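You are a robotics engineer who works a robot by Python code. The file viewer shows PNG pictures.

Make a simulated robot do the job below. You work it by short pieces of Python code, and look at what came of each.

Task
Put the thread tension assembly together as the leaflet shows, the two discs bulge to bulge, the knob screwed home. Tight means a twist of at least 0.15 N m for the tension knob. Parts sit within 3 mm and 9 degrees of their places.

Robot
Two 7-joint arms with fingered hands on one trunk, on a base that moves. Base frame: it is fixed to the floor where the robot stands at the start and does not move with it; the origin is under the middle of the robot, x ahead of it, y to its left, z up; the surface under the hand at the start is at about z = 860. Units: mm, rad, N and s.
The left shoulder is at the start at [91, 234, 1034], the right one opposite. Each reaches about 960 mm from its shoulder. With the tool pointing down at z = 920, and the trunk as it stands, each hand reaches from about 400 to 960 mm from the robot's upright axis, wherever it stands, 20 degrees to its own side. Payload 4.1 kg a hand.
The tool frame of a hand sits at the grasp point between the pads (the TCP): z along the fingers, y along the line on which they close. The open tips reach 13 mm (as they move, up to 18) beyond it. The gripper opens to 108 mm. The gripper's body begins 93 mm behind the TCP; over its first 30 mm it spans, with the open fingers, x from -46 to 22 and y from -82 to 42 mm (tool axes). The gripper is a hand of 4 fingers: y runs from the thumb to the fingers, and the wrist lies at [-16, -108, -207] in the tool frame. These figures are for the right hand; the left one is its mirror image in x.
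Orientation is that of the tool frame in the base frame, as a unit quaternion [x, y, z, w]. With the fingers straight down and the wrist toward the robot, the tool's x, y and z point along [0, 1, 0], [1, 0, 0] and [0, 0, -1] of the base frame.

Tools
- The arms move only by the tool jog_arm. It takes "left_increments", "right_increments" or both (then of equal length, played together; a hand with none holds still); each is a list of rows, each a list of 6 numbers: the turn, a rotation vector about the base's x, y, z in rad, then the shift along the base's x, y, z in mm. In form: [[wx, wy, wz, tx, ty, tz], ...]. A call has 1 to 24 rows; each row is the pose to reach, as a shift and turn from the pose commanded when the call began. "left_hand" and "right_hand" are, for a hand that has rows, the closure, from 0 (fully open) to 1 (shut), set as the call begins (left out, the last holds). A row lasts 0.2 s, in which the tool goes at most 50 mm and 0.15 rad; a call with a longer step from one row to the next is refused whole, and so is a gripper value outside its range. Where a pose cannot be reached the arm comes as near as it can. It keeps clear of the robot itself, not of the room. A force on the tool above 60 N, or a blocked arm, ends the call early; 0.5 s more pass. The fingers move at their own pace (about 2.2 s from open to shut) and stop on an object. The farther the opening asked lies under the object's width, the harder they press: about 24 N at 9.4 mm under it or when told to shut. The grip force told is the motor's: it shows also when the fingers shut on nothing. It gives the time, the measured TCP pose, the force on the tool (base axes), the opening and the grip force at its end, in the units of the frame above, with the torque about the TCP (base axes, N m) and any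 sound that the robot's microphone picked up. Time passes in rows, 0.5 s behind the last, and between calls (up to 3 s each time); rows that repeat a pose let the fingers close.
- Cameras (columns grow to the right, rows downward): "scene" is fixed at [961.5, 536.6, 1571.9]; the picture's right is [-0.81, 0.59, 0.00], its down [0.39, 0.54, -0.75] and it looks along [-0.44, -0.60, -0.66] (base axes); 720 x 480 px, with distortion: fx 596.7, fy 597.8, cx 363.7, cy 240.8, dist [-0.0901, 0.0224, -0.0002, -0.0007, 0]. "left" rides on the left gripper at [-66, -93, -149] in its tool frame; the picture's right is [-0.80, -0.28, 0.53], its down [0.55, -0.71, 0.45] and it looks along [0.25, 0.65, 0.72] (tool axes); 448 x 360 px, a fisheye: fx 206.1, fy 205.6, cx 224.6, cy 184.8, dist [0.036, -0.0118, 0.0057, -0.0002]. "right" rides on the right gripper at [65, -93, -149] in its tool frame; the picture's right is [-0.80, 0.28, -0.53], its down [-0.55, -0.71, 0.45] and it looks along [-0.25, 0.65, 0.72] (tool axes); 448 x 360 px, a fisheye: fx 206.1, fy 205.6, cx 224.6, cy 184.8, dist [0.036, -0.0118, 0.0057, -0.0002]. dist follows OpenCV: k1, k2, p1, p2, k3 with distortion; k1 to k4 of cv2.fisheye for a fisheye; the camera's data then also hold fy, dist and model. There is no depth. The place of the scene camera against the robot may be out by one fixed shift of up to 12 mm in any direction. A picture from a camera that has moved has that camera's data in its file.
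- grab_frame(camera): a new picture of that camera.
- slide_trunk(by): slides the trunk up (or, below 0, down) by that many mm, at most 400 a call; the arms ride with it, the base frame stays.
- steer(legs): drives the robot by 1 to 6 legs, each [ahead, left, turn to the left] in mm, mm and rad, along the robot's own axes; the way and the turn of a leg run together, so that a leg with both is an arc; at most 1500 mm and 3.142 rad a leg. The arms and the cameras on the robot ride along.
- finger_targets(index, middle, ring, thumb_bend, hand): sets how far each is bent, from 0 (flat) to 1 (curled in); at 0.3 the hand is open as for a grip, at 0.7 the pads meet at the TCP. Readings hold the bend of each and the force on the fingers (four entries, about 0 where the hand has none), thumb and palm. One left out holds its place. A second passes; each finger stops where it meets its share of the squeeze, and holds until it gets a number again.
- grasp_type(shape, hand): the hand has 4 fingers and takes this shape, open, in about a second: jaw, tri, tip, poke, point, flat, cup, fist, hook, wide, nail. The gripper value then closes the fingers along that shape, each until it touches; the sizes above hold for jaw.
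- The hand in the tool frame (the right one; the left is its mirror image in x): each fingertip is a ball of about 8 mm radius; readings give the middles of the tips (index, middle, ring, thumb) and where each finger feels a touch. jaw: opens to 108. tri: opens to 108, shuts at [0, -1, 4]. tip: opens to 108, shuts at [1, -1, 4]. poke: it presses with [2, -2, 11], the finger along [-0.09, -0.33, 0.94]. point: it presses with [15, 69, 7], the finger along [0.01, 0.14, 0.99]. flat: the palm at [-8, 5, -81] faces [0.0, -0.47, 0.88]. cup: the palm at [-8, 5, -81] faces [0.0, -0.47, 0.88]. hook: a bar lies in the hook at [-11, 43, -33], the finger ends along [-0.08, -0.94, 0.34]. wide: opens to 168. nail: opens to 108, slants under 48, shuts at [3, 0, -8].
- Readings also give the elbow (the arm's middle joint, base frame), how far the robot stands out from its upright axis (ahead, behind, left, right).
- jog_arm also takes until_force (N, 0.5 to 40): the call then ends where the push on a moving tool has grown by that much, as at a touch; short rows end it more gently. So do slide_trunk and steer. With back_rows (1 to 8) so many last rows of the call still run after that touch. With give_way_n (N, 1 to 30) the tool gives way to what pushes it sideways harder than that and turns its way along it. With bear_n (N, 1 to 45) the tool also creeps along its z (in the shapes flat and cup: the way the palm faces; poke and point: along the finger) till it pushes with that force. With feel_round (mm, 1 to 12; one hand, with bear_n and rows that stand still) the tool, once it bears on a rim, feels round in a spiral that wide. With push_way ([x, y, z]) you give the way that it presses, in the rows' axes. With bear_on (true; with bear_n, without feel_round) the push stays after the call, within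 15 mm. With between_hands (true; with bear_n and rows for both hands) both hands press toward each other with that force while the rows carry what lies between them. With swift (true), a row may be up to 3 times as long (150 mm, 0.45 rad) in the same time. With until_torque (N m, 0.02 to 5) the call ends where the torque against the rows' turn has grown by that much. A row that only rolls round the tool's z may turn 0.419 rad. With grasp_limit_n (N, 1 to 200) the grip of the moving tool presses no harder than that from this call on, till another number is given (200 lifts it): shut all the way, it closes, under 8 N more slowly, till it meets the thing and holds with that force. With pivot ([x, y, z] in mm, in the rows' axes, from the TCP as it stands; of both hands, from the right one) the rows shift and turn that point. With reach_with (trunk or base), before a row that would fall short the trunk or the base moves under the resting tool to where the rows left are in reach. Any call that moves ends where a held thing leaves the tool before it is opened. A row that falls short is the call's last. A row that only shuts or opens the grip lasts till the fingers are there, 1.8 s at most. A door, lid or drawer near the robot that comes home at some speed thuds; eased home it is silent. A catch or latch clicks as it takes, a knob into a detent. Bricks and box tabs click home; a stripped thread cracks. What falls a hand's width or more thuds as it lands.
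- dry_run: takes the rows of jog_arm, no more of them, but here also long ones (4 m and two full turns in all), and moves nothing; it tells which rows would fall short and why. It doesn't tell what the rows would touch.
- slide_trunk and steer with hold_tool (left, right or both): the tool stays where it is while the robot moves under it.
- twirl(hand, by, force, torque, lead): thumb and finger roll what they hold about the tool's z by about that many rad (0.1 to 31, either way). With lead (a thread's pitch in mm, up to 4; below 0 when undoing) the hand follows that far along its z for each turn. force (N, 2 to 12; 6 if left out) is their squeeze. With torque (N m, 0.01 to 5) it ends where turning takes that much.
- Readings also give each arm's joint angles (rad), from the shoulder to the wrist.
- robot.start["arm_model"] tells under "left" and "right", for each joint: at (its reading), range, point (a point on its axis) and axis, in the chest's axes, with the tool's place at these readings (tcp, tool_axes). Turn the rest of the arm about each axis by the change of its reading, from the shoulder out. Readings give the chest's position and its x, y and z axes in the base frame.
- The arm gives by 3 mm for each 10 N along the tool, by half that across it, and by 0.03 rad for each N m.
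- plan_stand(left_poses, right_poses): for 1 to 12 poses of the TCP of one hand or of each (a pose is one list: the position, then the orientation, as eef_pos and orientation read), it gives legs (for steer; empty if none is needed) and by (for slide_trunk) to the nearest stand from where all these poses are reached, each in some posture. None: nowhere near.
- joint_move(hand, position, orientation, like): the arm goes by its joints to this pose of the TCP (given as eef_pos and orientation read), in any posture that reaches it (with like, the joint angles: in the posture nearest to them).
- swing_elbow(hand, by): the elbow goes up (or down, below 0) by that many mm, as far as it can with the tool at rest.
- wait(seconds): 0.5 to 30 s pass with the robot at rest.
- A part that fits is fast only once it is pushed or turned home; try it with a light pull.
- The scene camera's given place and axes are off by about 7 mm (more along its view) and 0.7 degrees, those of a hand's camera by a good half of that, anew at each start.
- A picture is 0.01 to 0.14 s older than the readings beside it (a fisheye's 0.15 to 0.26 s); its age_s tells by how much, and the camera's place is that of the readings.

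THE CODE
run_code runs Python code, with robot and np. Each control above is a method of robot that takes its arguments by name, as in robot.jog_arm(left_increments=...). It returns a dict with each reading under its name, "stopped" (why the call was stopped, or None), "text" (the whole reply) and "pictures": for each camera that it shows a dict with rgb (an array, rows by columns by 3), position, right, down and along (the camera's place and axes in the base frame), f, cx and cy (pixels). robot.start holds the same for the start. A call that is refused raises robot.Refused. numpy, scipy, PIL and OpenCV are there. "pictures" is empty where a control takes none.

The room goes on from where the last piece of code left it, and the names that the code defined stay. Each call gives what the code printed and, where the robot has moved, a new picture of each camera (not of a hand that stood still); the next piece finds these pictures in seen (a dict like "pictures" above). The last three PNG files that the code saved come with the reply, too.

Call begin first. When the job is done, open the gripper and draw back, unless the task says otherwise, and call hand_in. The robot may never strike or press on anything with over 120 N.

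Request:
begin()

```text
The code runs in /workdir/runs/start0.
time: 0.0
left_eef_pos: [563.6, 345.5, 1152.1]
left_orientation: [0.707, 0.707, -0.001, 0.0]
left_force: [0.8, 0.1, -0.5]
left_torque: [-0.07, 0.03, 0.03]
left_opening: 107.6
left_gripper_force: 0.2
left_shape: jaw
left_bend: [0.3, 0.3, 0.3, 0.3]
left_finger forces: [0.0, 0.0, 0.0, 0.0, 0.1, 0.0]
left_fingertips: [[-9.4, 61.1, 3.8], [10.0, 62.0, 3.3], [28.0, 62.7, 0.3], [8.0, -61.6, 1.3]]
left_joint angles: [1.339, 1.306, -0.354, 1.99, 1.496, -1.937, 0.904]
left_elbow: [308.6, 543.7, 1106.5]
right_eef_pos: [529.8, -51.7, 1193.3]
right_orientation: [0.707, 0.707, -0.002, 0.0]
right_force: [0.9, -0.4, 0.1]
right_torque: [0.0, -0.03, 0.0]
right_opening: 107.6
right_gripper_force: 0.1
right_shape: jaw
right_bend: [0.3, 0.3, 0.3, 0.3]
right_finger forces: [0.1, 0.1, 0.0, 0.0, 0.1, 0.0]
right_fingertips: [[8.6, 60.8, 3.6], [-10.1, 62.2, 3.8], [-27.3, 62.2, 0.0], [-7.0, -61.9, 2.1]]
right_joint angles: [1.995, 0.876, -0.909, 1.55, -1.653, 1.897, -2.049]
right_elbow: [387.8, -363.9, 1249.4]
trunk travel left (down, up): [-525.0, 415.0]
robot x, y, heading: [3.8, -0.1, 0.003]
stands out: [645.0, 289.0, 627.0, 442.0]
chest position: [5.8, 1.1, 1017.0]
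chest axes: [[1.0, 0.0, -0.0039], [0.0, 1.0, -0.0011], [0.0039, 0.0011, 1.0]]
at 0 s; pictures: scene, right, left
```

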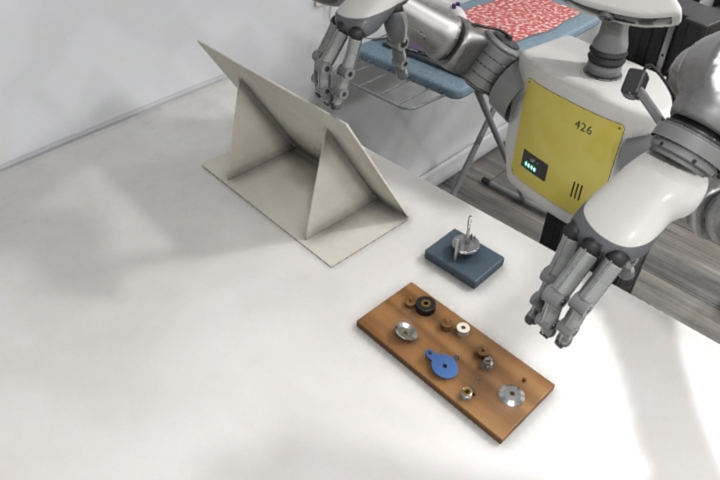

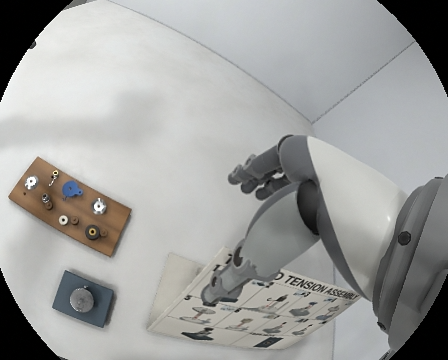

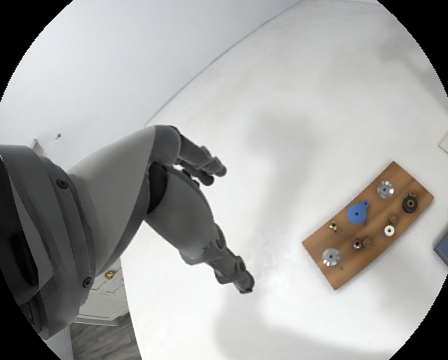

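```python
import cv2, os, json
from PIL import Image
print(robot.start.keys())
for k,v in robot.start['pictures'].items():
    print(k,{a:(b if a!='rgb' else b.shape) for a,b in v.items()})
print(robot.start['arm_model'])
print(os.listdir('.'))
def crop(p,box,s,name):
    im=Image.fromarray(p['rgb']).crop(box)
    im=im.resize((int(im.width*s),int(im.height*s)),Image.BICUBIC); im.save(name); return im
crop(robot.start['pictures']['scene'],(340,200,570,450),4,'a.png')
crop(robot.start['pictures']['right'],(0,140,380,360),3,'b.png')
```

```text
dict_keys(['stopped', 'text', 'time', 'left_eef_pos', 'left_orientation', 'left_force', 'left_torque', 'left_opening', 'left_gripper_force', 'left_shape', 'left_bend', 'left_finger forces', 'left_fingertips', 'left_joint angles', 'left_elbow', 'right_eef_pos', 'right_orientation', 'right_force', 'right_torque', 'right_opening', 'right_gripper_force', 'right_shape', 'right_bend', 'right_finger forces', 'right_fingertips', 'right_joint angles', 'right_elbow', 'trunk travel left (down, up)', 'robot x, y, heading', 'stands out', 'chest position', 'chest axes', 'pictures', 'arm_model'])
scene {'position': array([ 961.5,  536.6, 1571.9]), 'right': array([-0.8086,  0.5884,  0.    ]), 'down': array([ 0.3907,  0.537 , -0.7477]), 'along': array([-0.4399, -0.6046, -0.6641]), 'f': 596.7, 'cx': 363.7, 'cy': 240.8, 'fy': 597.8, 'dist': array([-0.0901,  0.0224, -0.0002, -0.0007,  0.    ]), 'model': 'radial', 'age_s': 0.043, 'rgb': (480, 720, 3)}
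right {'position': array([ 435.2,   14. , 1342.2]), 'right': array([ 0.2842, -0.7973,  0.5325]), 'down': array([-0.7064, -0.5496, -0.446 ]), 'along': array([ 0.6483, -0.2495, -0.7194]), 'f': 206.1, 'cx': 224.6, 'cy': 184.8, 'fy': 205.6, 'dist': array([ 0.036 , -0.0118,  0.0057, -0.0002]), 'model': 'fisheye', 'age_s': 0.247, 'rgb': (360, 448, 3)}
left {'position': array([ 470.7,  280.7, 1302.4]), 'right': array([-0.2853, -0.7988, -0.5296]), 'down': array([-0.7062,  0.5487, -0.4472]), 'along': array([ 0.6479,  0.2464, -0.7208]), 'f': 206.1, 'cx': 224.6, 'cy': 184.8, 'fy': 205.6, 'dist': array([ 0.036 , -0.0118,  0.0057, -0.0002]), 'model': 'fisheye', 'age_s': 0.207, 'rgb': (360, 448, 3)}
{'left': {'at': [1.33832, 1.30533, -0.3536, 1.98985, 1.49557, -1.93697, 0.90373], 'range': [[-1.15192, 2.96706], [-0.40143, 2.56563], [-2.56563, 2.56563], [0.03491, 2.51327], [-2.86234, 2.86234], [-2.00713, 2.00713], [-3.00197, 3.00197]], 'point': [[66.0, 164.6, 0.7], [87.1, 233.2, 16.9], [147.0, 330.0, 32.3], [302.2, 542.5, 92.2], [349.3, 483.7, 172.8], [444.4, 359.3, 346.3], [477.8, 359.4, 302.6]], 'axis': [[0.0012, -0.955, -0.2965], [0.2267, -0.2886, 0.9302], [-0.5209, -0.843, -0.1346], [0.6936, -0.326, -0.6424], [-0.2427, 0.7339, -0.6345], [-0.6242, -0.6188, -0.477], [-0.6066, -0.001, 0.795]], 'slides': [False, False, False, False, False, False, False], 'tcp': [553.9, 343.3, 140.0], 'tool_axes': [[-0.0008, 1.0, 0.0007], [1.0, 0.0008, 0.006], [0.006, 0.0007, -1.0]]}, 'right': {'at': [1.99543, 0.87598, -0.90862, 1.54933, -1.6523, 1.89717, -2.04971], 'range': [[-1.15192, 2.96706], [-0.40143, 2.56563], [-2.56563, 2.56563], [0.03491, 2.51327], [-2.86234, 2.86234], [-2.00713, 2.00713], [-3.00197, 3.00197]], 'point': [[66.0, -166.8, 0.4], [85.7, -231.3, 29.7], [173.3, -279.4, 86.4], [381.9, -364.9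, 234.8], [421.9, -289.9, 305.0], [410.2, -71.3, 386.8], [443.6, -71.2, 343.1]], 'axis': [[-0.0011, -0.9557, 0.2945], [0.4153, -0.2683, -0.8692], [0.7623, -0.4188, 0.4935], [-0.6328, -0.3218, 0.7043], [0.1524, 0.84, 0.5207], [-0.7052, 0.4616, -0.5382], [0.607, 0.0008, -0.7947]], 'slides': [False, False, False, False, False, False, False], 'tcp': [519.8, -54.8, 180.6], 'tool_axes': [[0.0002, 1.0, 0.0011], [1.0, -0.0002, 0.0066], [0.0066, 0.0012, -1.0]]}}
['now.json', '.link', '.new', '.mark', '.shown', 'printed.txt', 'pics']
at 0 s; pictures: a.png, b.png
```

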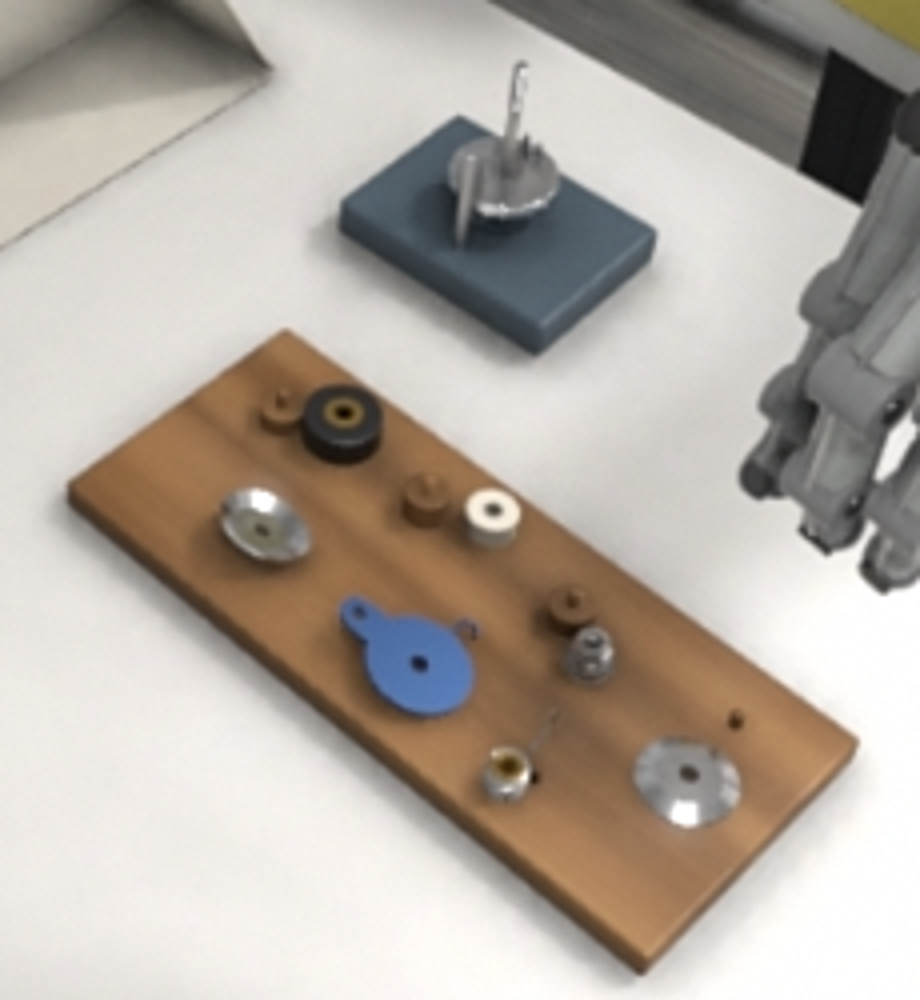

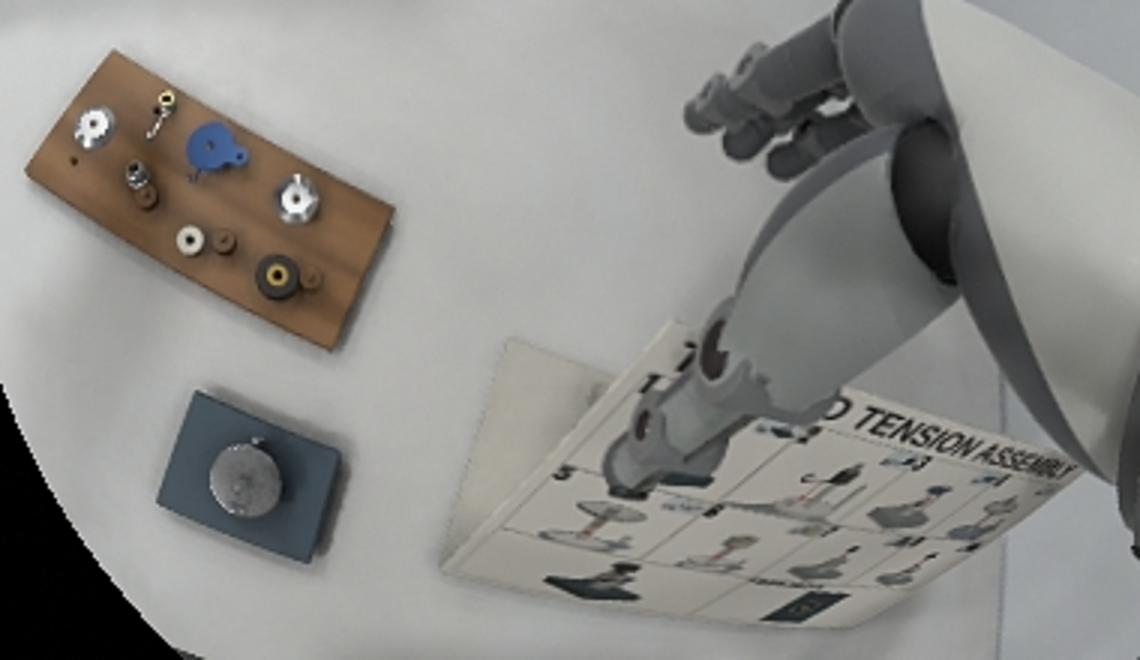

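```python
from scipy.spatial.transform import Rotation as Rot
np.set_printoptions(precision=3,suppress=True,linewidth=150)
def camR(p): return np.array([p['right'],p['down'],p['along']]).T
def camK(p): return np.array([[p['f'],0,p['cx']],[0,p['fy'],p['cy']],[0,0,1.]])
def proj(p,X):
    X=np.atleast_2d(np.array(X,float)); c=(X-p['position'])@camR(p)
    if p['model']=='fisheye':
        r=np.hypot(c[:,0],c[:,1]); th=np.arctan2(r,c[:,2]); k=p['dist']
        td=th*(1+k[0]*th**2+k[1]*th**4+k[2]*th**6+k[3]*th**8)
        s=td/np.maximum(r,1e-9)
        return np.stack([p['f']*c[:,0]*s+p['cx'],p['fy']*c[:,1]*s+p['cy']],1)
    u,_=cv2.projectPoints(c.reshape(-1,1,3),np.zeros(3),np.zeros(3),camK(p),np.array(p['dist'],float))
    return u.reshape(-1,2)
def ray(p,uv):
    uv=np.array(uv,float)
    if p['model']=='fisheye':
        x=(uv[0]-p['cx'])/p['f']; y=(uv[1]-p['cy'])/p['fy']; td=np.hypot(x,y); k=p['dist']; th=td
        for i in range(20):
            th=td/(1+k[0]*th**2+k[1]*th**4+k[2]*th**6+k[3]*th**8)
        d=np.array([np.sin(th)*x/max(td,1e-9),np.sin(th)*y/max(td,1e-9),np.cos(th)])
    else:
        n=cv2.undistortPoints(uv.reshape(1,1,2),camK(p),np.array(p['dist'],float)).ravel(); d=np.array([n[0],n[1],1.])
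    d=camR(p)@d; return d/np.linalg.norm(d)
def onz(p,uv,z):
    d=ray(p,uv); return p['position']+d*(z-p['position'][2])/d[2]
def tri(obs):
    A=np.zeros((3,3));b=np.zeros(3)
    for p,uv in obs:
        d=ray(p,uv);M=np.eye(3)-np.outer(d,d);A+=M;b+=M@p['position']
    X=np.linalg.solve(A,b)
    return X,[proj(p,X)[0]-np.array(uv) for p,uv in obs]
S0=robot.start['pictures']
sc=S0['scene'];rc=S0['right'];lc=S0['left']
for n,uv in dict(l1=(202,166),l2=(331,266),l3=(408,217),b1=(357,324),b2=(501,443),b3=(554,389),base=(474,288)).items(): print(n,onz(sc,uv,860))
def s4(u,v): return (340+u/4-.375,200+v/4-.375)
def r3(u,v): return (u/3-.33,140+v/3-.33)
for n,a,b,c in [('knob',s4(343,412),r3(277,275),(409,203)),('white',s4(493,510),r3(189,240),(390,231)),('blue',s4(419,663),r3(210,146),(357,213)),('discA',s4(689,773),r3(93,123),(331,257)),('discB',s4(262,530),r3(297,198),(385,189)),('check',s4(508,765),r3(167,98),(333,226))]:
    print(n,tri([(sc,a),(rc,b),(lc,c)]))
print(tri([(sc,(346,122)),(rc,r3(678,320))]))
print(tri([(sc,(197,40)),(rc,r3(1100,465))]))
print(tri([(sc,(408,217)),(rc,r3(440,572))]))
```

```text
l1 [ 626.172 -503.946  860.   ]
l2 [573.537 -91.974 860.   ]
l3 [ 382.894 -116.899  860.   ]
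b1 [612.811  39.67  860.   ]
b2 [579.077 318.201 860.   ]
b3 [457.455 303.718 860.   ]
base [411.358  90.965 860.   ]
knob (array([527.406,  92.108, 897.781]), [array([-2.968,  1.123]), array([-1.088, -2.455]), array([3.161, 1.876])])
white (array([510.378, 158.096, 893.134]), [array([-3.087,  0.424]), array([-0.84 , -1.686]), array([1.775, 2.028])])
blue (array([577.213, 191.376, 890.941]), [array([-3.777, -0.234]), array([-0.593, -1.965]), array([1.614, 2.669])])
discA (array([533.175, 279.745, 888.393]), [array([-3.87 ,  0.365]), array([-0.604, -1.735]), array([1.353, 2.493])])
discB (array([583.616, 112.736, 891.166]), [array([-3.223, -0.158]), array([-0.96 , -1.632]), array([1.685, 1.869])])
check (array([583.462, 244.151, 894.553]), [array([-3.282,  0.685]), array([-1.052, -1.663]), array([1.897, 1.517])])
(array([ 540.116,  -88.071, 1132.596]), [array([-0.977, -0.798]), array([-1.412,  0.265])])
(array([ 589.804, -496.657, 1131.96 ]), [array([-0.368, -1.193]), array([-0.865,  0.029])])
(array([ 394.997, -106.738,  873.292]), [array([-1.272, -0.297]), array([-1.044,  0.302])])
at 0 s; pictures: none, as the robot has not moved
```

```python
last=robot.start
cmd={h:(np.array(last[h+'_eef_pos'],float),Rot.from_quat(last[h+'_orientation'])) for h in ('left','right')}
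DOWN=Rot.from_matrix(np.array([[0,1,0],[1,0,0],[0,0,-1.]]).T)
def pose(h,r=None):
    r=r or last
    return np.array(r[h+'_eef_pos'],float),Rot.from_quat(r[h+'_orientation'])
def rows_to(h,P,R=None,step=40,astep=0.13,nmin=1):
    p0,R0=cmd[h]; P=np.array(P,float); R=R if R is not None else R0
    w=(R*R0.inv()).as_rotvec(); d=P-p0
    n=max(nmin,int(np.ceil(np.linalg.norm(d)/step)),int(np.ceil(np.linalg.norm(w)/astep)))
    return [list(w*i/n)+list(d*i/n) for i in range(1,n+1)]
def st(h,r=None):
    r=r or last
    p,R=pose(h,r)
    print(h,'t',r['time'],'p',p,'rv',np.degrees((R*DOWN.inv()).as_rotvec()).round(1),'F',r[h+'_force'],'T',r[h+'_torque'],'open',r[h+'_opening'],'gf',r[h+'_gripper_force'],'ff',r[h+'_finger forces'],'stop',r['stopped'])
def upd(r):
    global last
    last=r; return r
def go(h,P,R=None,step=40,astep=0.13,grip=None,hold=0,quiet=False,**kw):
    P=np.array(P,float); R=R if R is not None else cmd[h][1]
    while True:
        rows=rows_to(h,P,R,step,astep)
        full=len(rows)+hold<=24
        rows=(rows+[rows[-1]]*hold) if full else rows[:min(24,len(rows))]
        a={h+'_increments':[[float(x) for x in r] for r in rows]}
        if grip is not None: a[h+'_hand']=float(grip)
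        r=upd(robot.jog_arm(**a,**kw))
        p0,R0=cmd[h]
        if r['stopped'] or 'bear_n' in kw or 'give_way_n' in kw:
            cmd[h]=pose(h); break
        cmd[h]=(p0+np.array(rows[-1][3:]),Rot.from_rotvec(rows[-1][:3])*R0)
        if full: break
    if not quiet: st(h)
    e=np.linalg.norm(pose(h)[0]-cmd[h][0])
    if e>4: print('!! off by',e, r['text'][:400])
    return r
def dry(h,P,R=None):
    rows=rows_to(h,P,R,step=100,astep=.3)
    r=robot.dry_run(**{h+'_increments':[[float(x) for x in r] for r in rows]}); print(r['text'] if isinstance(r,dict) else r)
CAMT={'right':np.array([65,-93,-149.]),'left':np.array([-66,-93,-149.])}
Rv=Rot.from_euler('y',-34,degrees=True)*DOWN
C=np.array([492,-302,1003.]); n=np.array([-0.865,-0.105,0.49])
cam=C+n*290
P=cam-Rv.apply(CAMT['right']); print(cam,P, Rv.apply([0.164,0.436,0.886]))
dry('right',P,Rv)
dry('right',[380,-52,1230],Rv)
```

```text
[ 241.15 -332.45 1145.1 ] [ 401.57  -397.45  1073.578] [ 0.857  0.164 -0.491]
every row is in reach
right fingertips at the last pose, as now bent (base frame): [[452.0, -390.0, 1106.0], [453.0, -409.0, 1107.0], [451.0, -427.0, 1110.0], [350.0, -406.0, 1040.0]]
every row is in reach
right fingertips at the last pose, as now bent (base frame): [[431.0, -45.0, 1263.0], [432.0, -64.0, 1263.0], [429.0, -82.0, 1267.0], [329.0, -61.0, 1196.0]]
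at 0 s; pictures: scene
```

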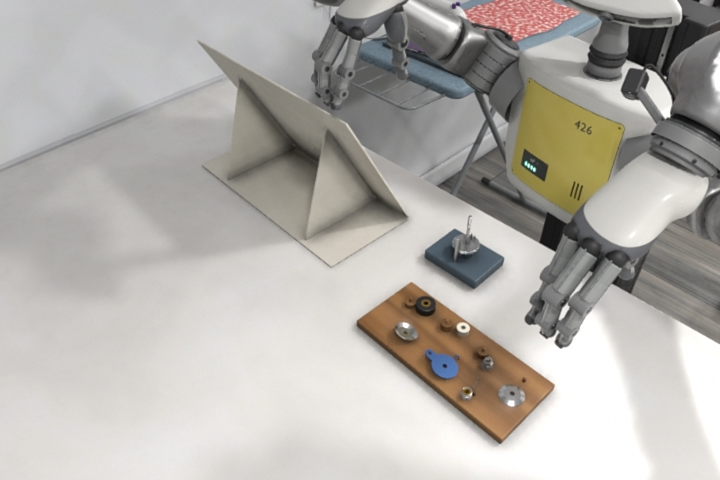

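```python
print(onz(sc,(0,168),860),onz(sc,(228,77),860), onz(sc,(430,183),860),onz(sc,(720,338),860))
r=upd(robot.grasp_type(shape='fist',hand='right'))
go('right',[400,-100,1220],Rv); print(last['right_elbow'],last['stands out'])
```

```text
[ 986.579 -765.438  860.   ] [ 397.141 -847.598  860.   ] [ 278.314 -174.632  860.   ] [173.719 401.258 860.   ]
right t 3.8 p [ 395.5 -100.7 1222.1] rv [  0.5 -34.1   0.2] F [0.4, -0.2, -0.8] T [0.02, 0.0, -0.03] open 0.0 gf 0.1 ff [0.0, 0.0, 0.0, 0.0, 0.0, 0.0] stop None
!! off by 5.014977567247896 time: 3.8
left_eef_pos: [563.7, 345.1, 1152.2]
left_orientation: [0.707, 0.707, -0.002, -0.001]
left_force: [-0.2, -1.0, 0.4]
left_torque: [0.05, -0.03, -0.01]
left_opening: 107.6
left_gripper_force: 0.1
left_shape: jaw
left_bend: [0.3, 0.3, 0.3, 0.3]
left_finger forces: [0.1, 0.1, 0.0, 0.0, 0.0, 0.1]
left_fingertips: [[-9.4, 61.1, 3.8], [10.0, 62.0, 3.3], [28.0, 62.7, 0.3], [8.0, -61.6, 1.3]]
lef
[254.6, -441.1, 1322.1] [645.0, 289.0, 627.0, 517.0]
at 4 s; pictures: scene, right
```

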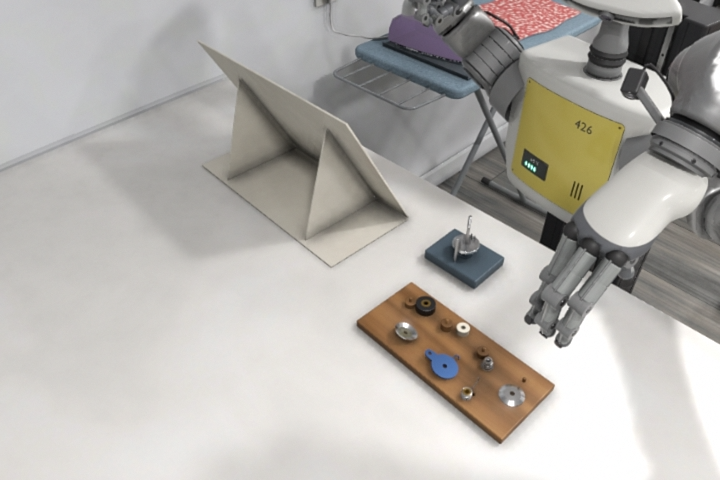

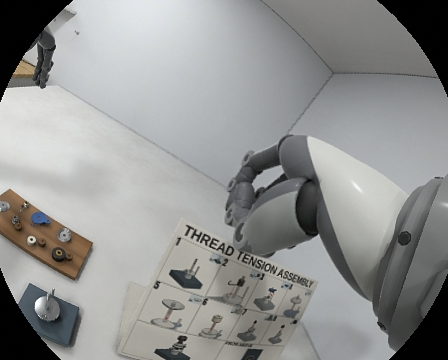

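```python
go('right',[410,-240,1110],Rv); print(last['right_elbow'],last['stands out'])
def snap(c):
    r=robot.grab_frame(camera=c)
    return r['pictures'][c]
def rect(p,O,U,V,w,h,s,name=None):
    # orthographic resample: origin O, axes U,V (mm), size w x h mm, s px/mm
    uu,vv=np.meshgrid((np.arange(int(w*s))+.5)/s,(np.arange(int(h*s))+.5)/s)
    X=np.array(O)+uu[...,None]*np.array(U)+vv[...,None]*np.array(V)
    q=proj(p,X.reshape(-1,3)).reshape(uu.shape+(2,)).astype(np.float32)
    im=cv2.remap(p['rgb'],q[...,0],q[...,1],cv2.INTER_CUBIC)
    if name: Image.fromarray(im).save(name)
    return im
LU=np.array([49.7,-408.6,0]);LU/=np.linalg.norm(LU); LV=np.array([-145,-18.7,-259.]);LV/=np.linalg.norm(LV); LO=np.array([540,-88,1132.])-LU*15-LV*15
robot.wait(seconds=0.5)
p=snap('right'); L1=p
rect(p,LO,LU,LV,440,330,3,'a.png')
```

```text
right t 6.7 p [ 409.5 -240.5 1113.2] rv [  0.1 -33.9   0.1] F [0.0, 0.0, 0.1] T [-0.03, 0.03, 0.03] open 0.0 gf 0.0 ff [0.1, 0.1, 0.0, 0.0, 0.1, 0.0] stop None
[260.0, -569.8, 1125.2] [645.0, 289.0, 626.0, 643.0]
at 7 s; pictures: scene, right, a.png
```

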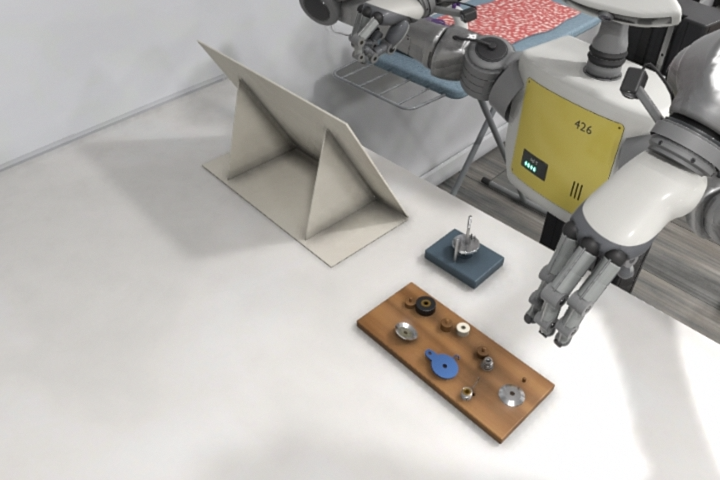

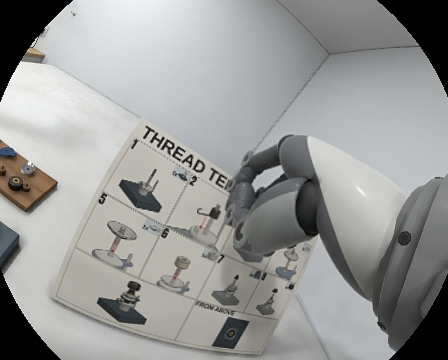

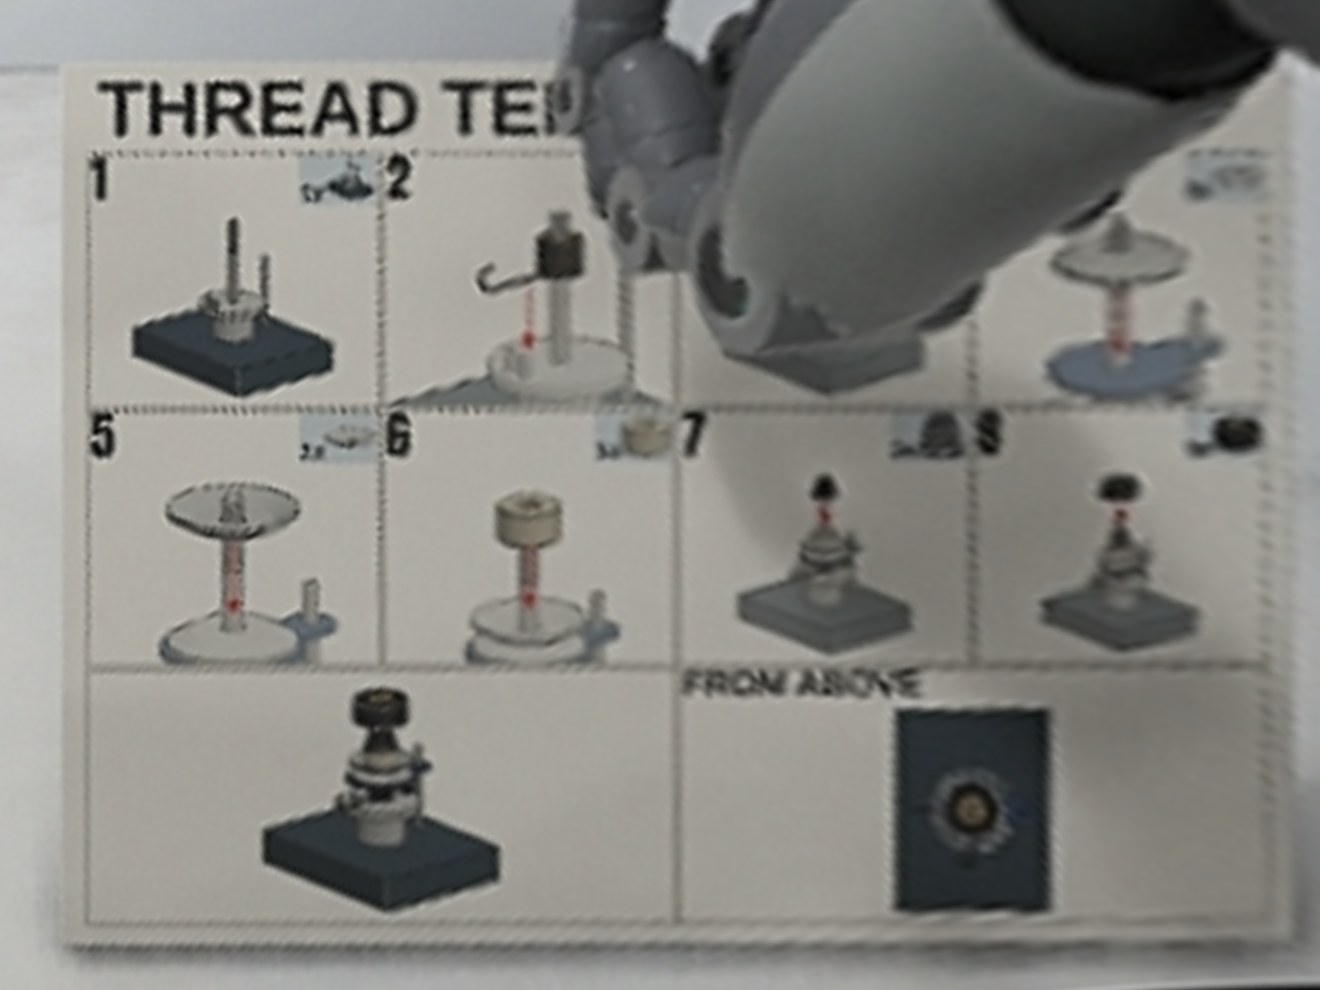

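```python
LN=np.cross(LV,LU); LN/=np.linalg.norm(LN); print(LN)
box=np.array([[x,y,z] for x in(-51,26) for y in(-56,44) for z in(-140,-12)])
def leafview(u,v,dist,R):
    T=LO+LU*u+LV*v; cam=T+LN*dist; P=cam-R.apply(CAMT['right'])
    cl=((P+R.apply(box))-LO)@LN
    return P,cl.min()
R2=Rot.from_euler('z',-18,degrees=True)*Rot.from_euler('y',-38,degrees=True)*DOWN
for u,v in [(170,100),(290,100)]:
    P,c=leafview(u,v,200,R2); print(P,c); dry('right',P,R2)
P,c=leafview(170,100,205,R2)
go('right',P,R2); print(last['right_elbow'],last['stands out'])
robot.wait(seconds=0.5)
p=snap('right'); L2=p
rect(p,LO,LU,LV,440,330,3,'a.png')
```

```text
[-0.864 -0.105  0.492]
[ 481.237 -381.053 1096.134] 50.85620521223205
every row is in reach
right fingertips at the last pose, as now bent (base frame): [[483.0, -373.0, 1123.0], [435.0, -378.0, 1145.0], [424.0, -391.0, 1148.0], [480.0, -372.0, 1137.0]]
[ 495.726 -500.175 1096.134] 50.85620521223211
every row is in reach
right fingertips at the last pose, as now bent (base frame): [[497.0, -492.0, 1123.0], [449.0, -497.0, 1145.0], [438.0, -511.0, 1148.0], [495.0, -491.0, 1137.0]]
right t 8.6 p [ 474.8 -380.6 1104.2] rv [ -5.6 -37.5 -16.9] F [-0.5, 0.6, 0.3] T [-0.02, -0.01, 0.01] open 0.0 gf 0.0 ff [0.0, 0.0, 0.1, 0.0, 0.1, 0.0] stop None
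!! off by 6.072647433050397 time: 8.6
left_eef_pos: [562.3, 344.7, 1152.7]
left_orientation: [0.707, 0.707, -0.001, 0.0]
left_force: [0.2, -0.5, 0.3]
left_torque: [-0.01, 0.0, 0.04]
left_opening: 107.6
left_gripper_force: 0.1
left_shape: jaw
left_bend: [0.3, 0.3, 0.3, 0.3]
left_finger forces: [0.1, 0.1, 0.1, 0.1, 0.1, 0.1]
left_fingertips: [[-9.4, 61.1, 3.8], [10.0, 62.0, 3.3], [28.0, 62.7, 0.3], [8.0, -61.6, 1.3]]
left_join
[146.4, -614.3, 1072.0] [645.0, 289.0, 624.0, 686.0]
at 9 s; pictures: scene, right, a.png
```

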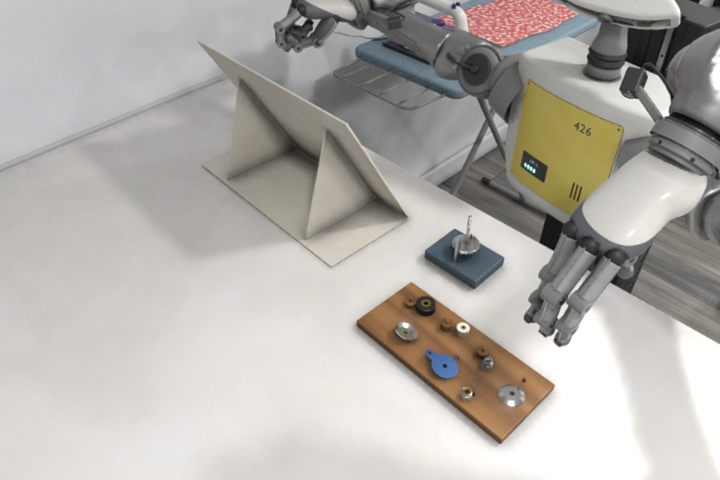

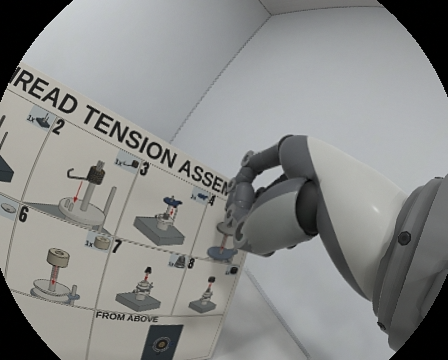

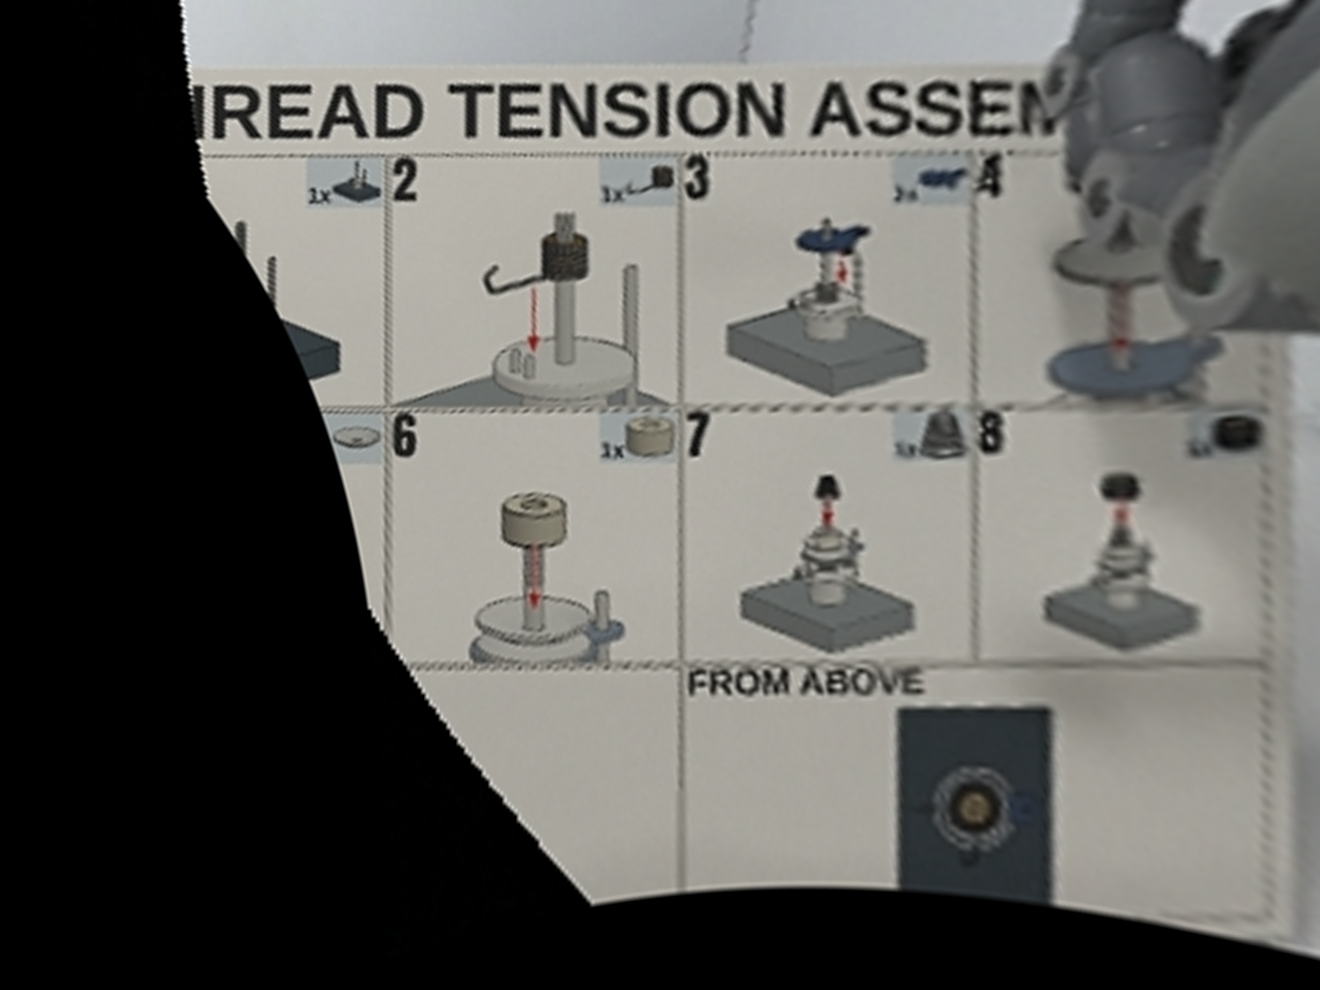

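```python
rect(L2,LO+LU*120+LV*45,LU,LV,215,95,6,'a.png')
P,c=leafview(290,130,190,R2); print(c)
go('right',P,R2,hold=2); print(last['right_elbow'],last['stands out'])
robot.wait(seconds=0.5)
p=snap('right'); L3=p
rect(p,LO+LU*215+LV*40,LU,LV,220,280,4.5,'b.png')
```

```text
40.85620521223218
right t 11.6 p [ 488.7 -500.5 1074.9] rv [ -6.3 -37.8 -17. ] F [0.3, -0.5, 0.1] T [-0.03, 0.0, 0.0] open 0.0 gf 0.1 ff [0.0, 0.1, 0.0, 0.0, 0.1, 0.0] stop stopped in row 6 (right hand): the arm was blocked (forearm on something outside); the commanded pose is now the measured one
[103.9, -614.6, 941.8] [645.0, 289.0, 623.0, 690.0]
at 12 s; hardest press of base, trunk or arm so far: 71 N; pictures: scene, right, a.png, b.png
```

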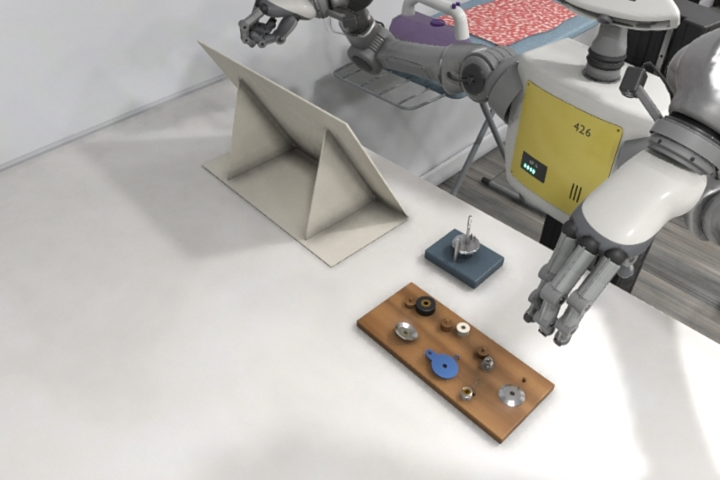

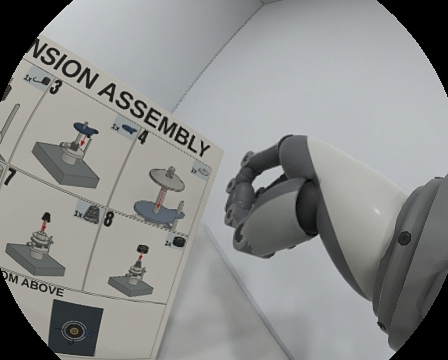

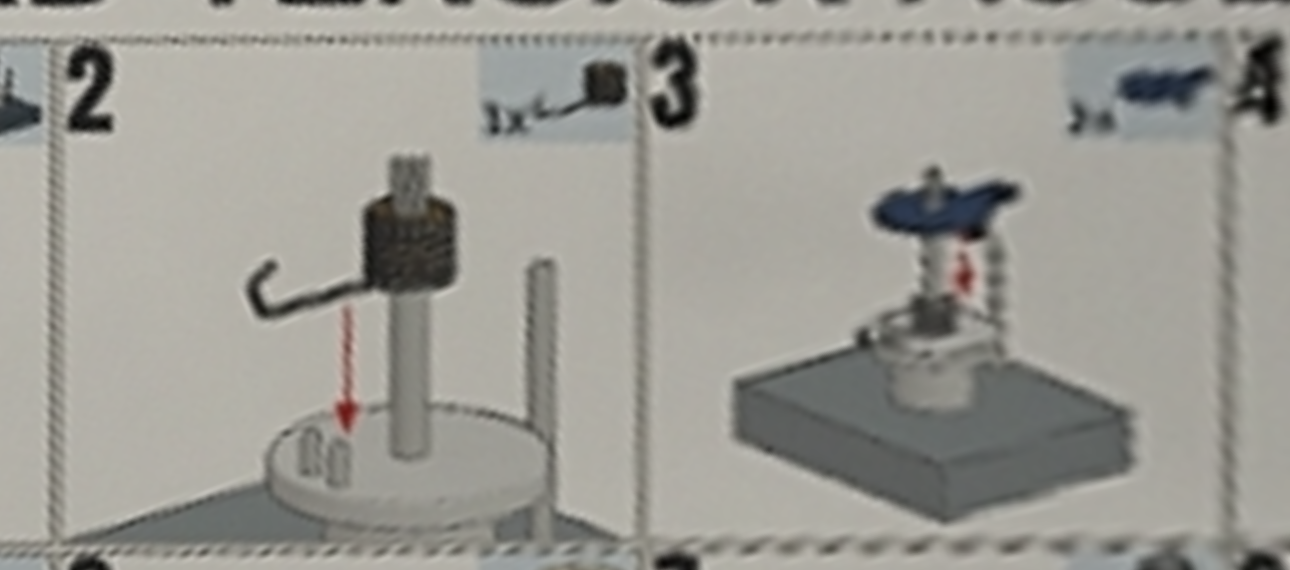

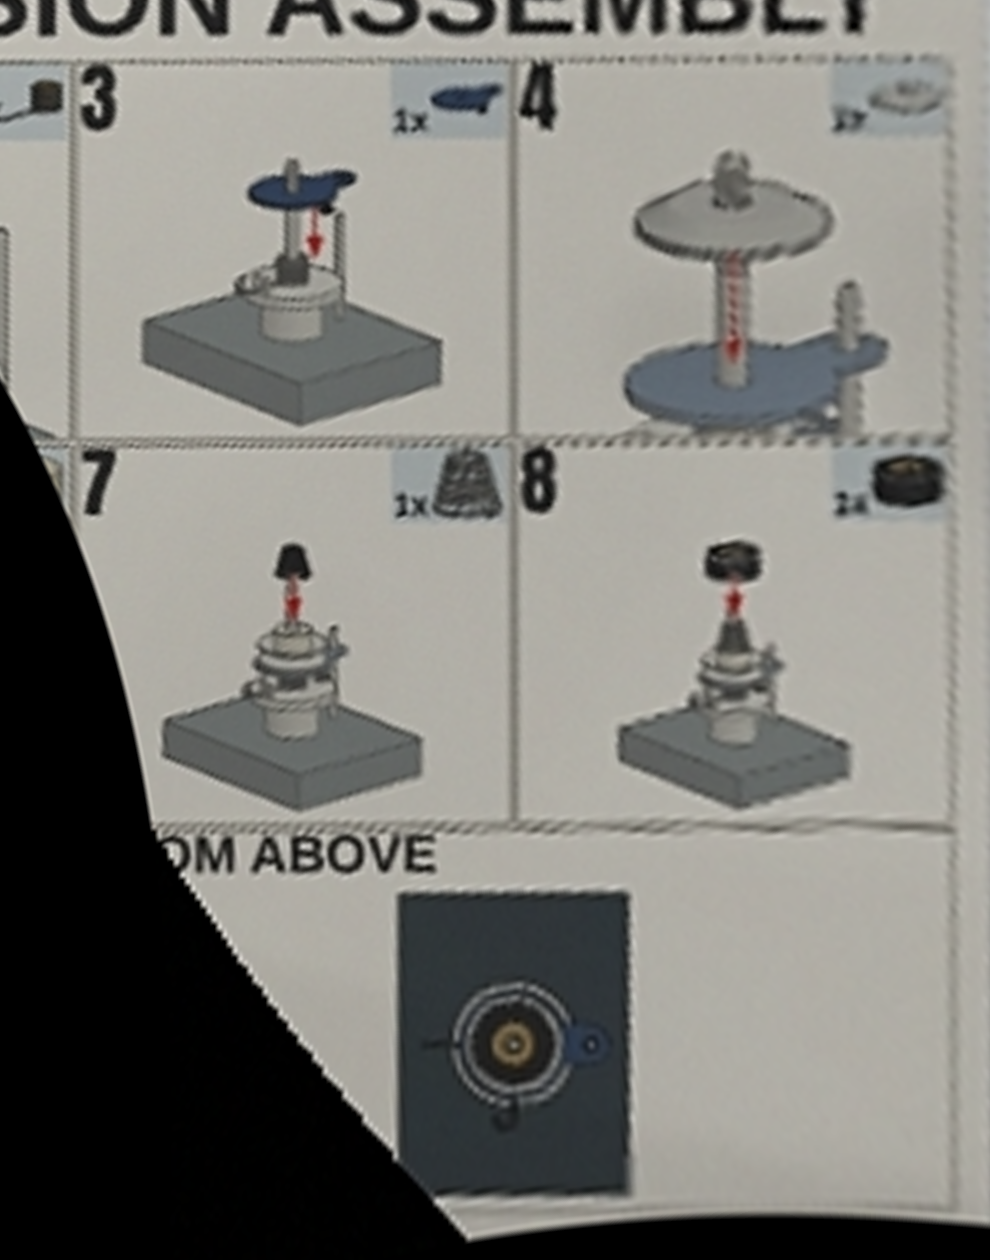

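```python
go('right',[465,-400,1125],R2,step=25,hold=1); print(last['right_elbow'],last['stands out'])
go('right',[420,-260,1180],Rv,step=30,hold=1); print(last['right_elbow'],last['stands out'])
go('right',[450,-100,1230],Rot.from_euler('y',-15,degrees=True)*DOWN,step=35,hold=1); print(last['right_elbow'],last['stands out'])
s=snap('scene')
a=np.vstack([sc['rgb'][0:200,180:640],s['rgb'][0:200,180:640]])
Image.fromarray(a).resize((460*3,400*3),Image.BICUBIC).save('a.png')
```

```text
right t 13.7 p [ 465.6 -400.6 1125.5] rv [ -5.9 -37.7 -17.3] F [-0.9, -0.3, 0.0] T [-0.03, -0.01, 0.01] open 0.0 gf 0.0 ff [0.1, 0.1, 0.1, 0.0, 0.0, 0.0] stop None
[116.0, -618.6, 1077.7] [645.0, 289.0, 623.0, 688.0]
right t 15.5 p [ 421.5 -261.4 1179.3] rv [  0.1 -34.3  -0.1] F [-0.2, 0.4, 0.4] T [-0.03, 0.03, -0.01] open 0.0 gf 0.0 ff [0.0, 0.0, 0.1, 0.1, 0.0, 0.0] stop None
[68.9, -568.5, 1216.6] [645.0, 289.0, 623.0, 646.0]
right t 17.1 p [ 450.5 -107.  1229. ] rv [  0.2 -15.9   0.2] F [0.3, 1.0, 0.1] T [0.0, 0.02, -0.02] open 0.0 gf 0.0 ff [0.0, 0.0, 0.0, 0.1, 0.1, 0.0] stop None
!! off by 7.088723439378913 time: 17.1
left_eef_pos: [563.8, 345.3, 1152.8]
left_orientation: [0.707, 0.707, -0.002, -0.001]
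left_force: [-1.0, 0.4, 0.7]
left_torque: [0.01, 0.0, 0.01]
left_opening: 107.6
left_gripper_force: 0.3
left_shape: jaw
left_bend: [0.3, 0.3, 0.3, 0.3]
left_finger forces: [0.0, 0.0, 0.0, 0.0, 0.0, 0.0]
left_fingertips: [[-9.4, 61.1, 3.8], [10.0, 62.0, 3.3], [28.0, 62.7, 0.3], [8.0, -61.6, 1.3]]
left_j
[193.1, -432.3, 1321.9] [645.0, 289.0, 624.0, 507.0]
at 17 s; hardest press of base, trunk or arm so far: 71 N; pictures: scene, right, a.png
```

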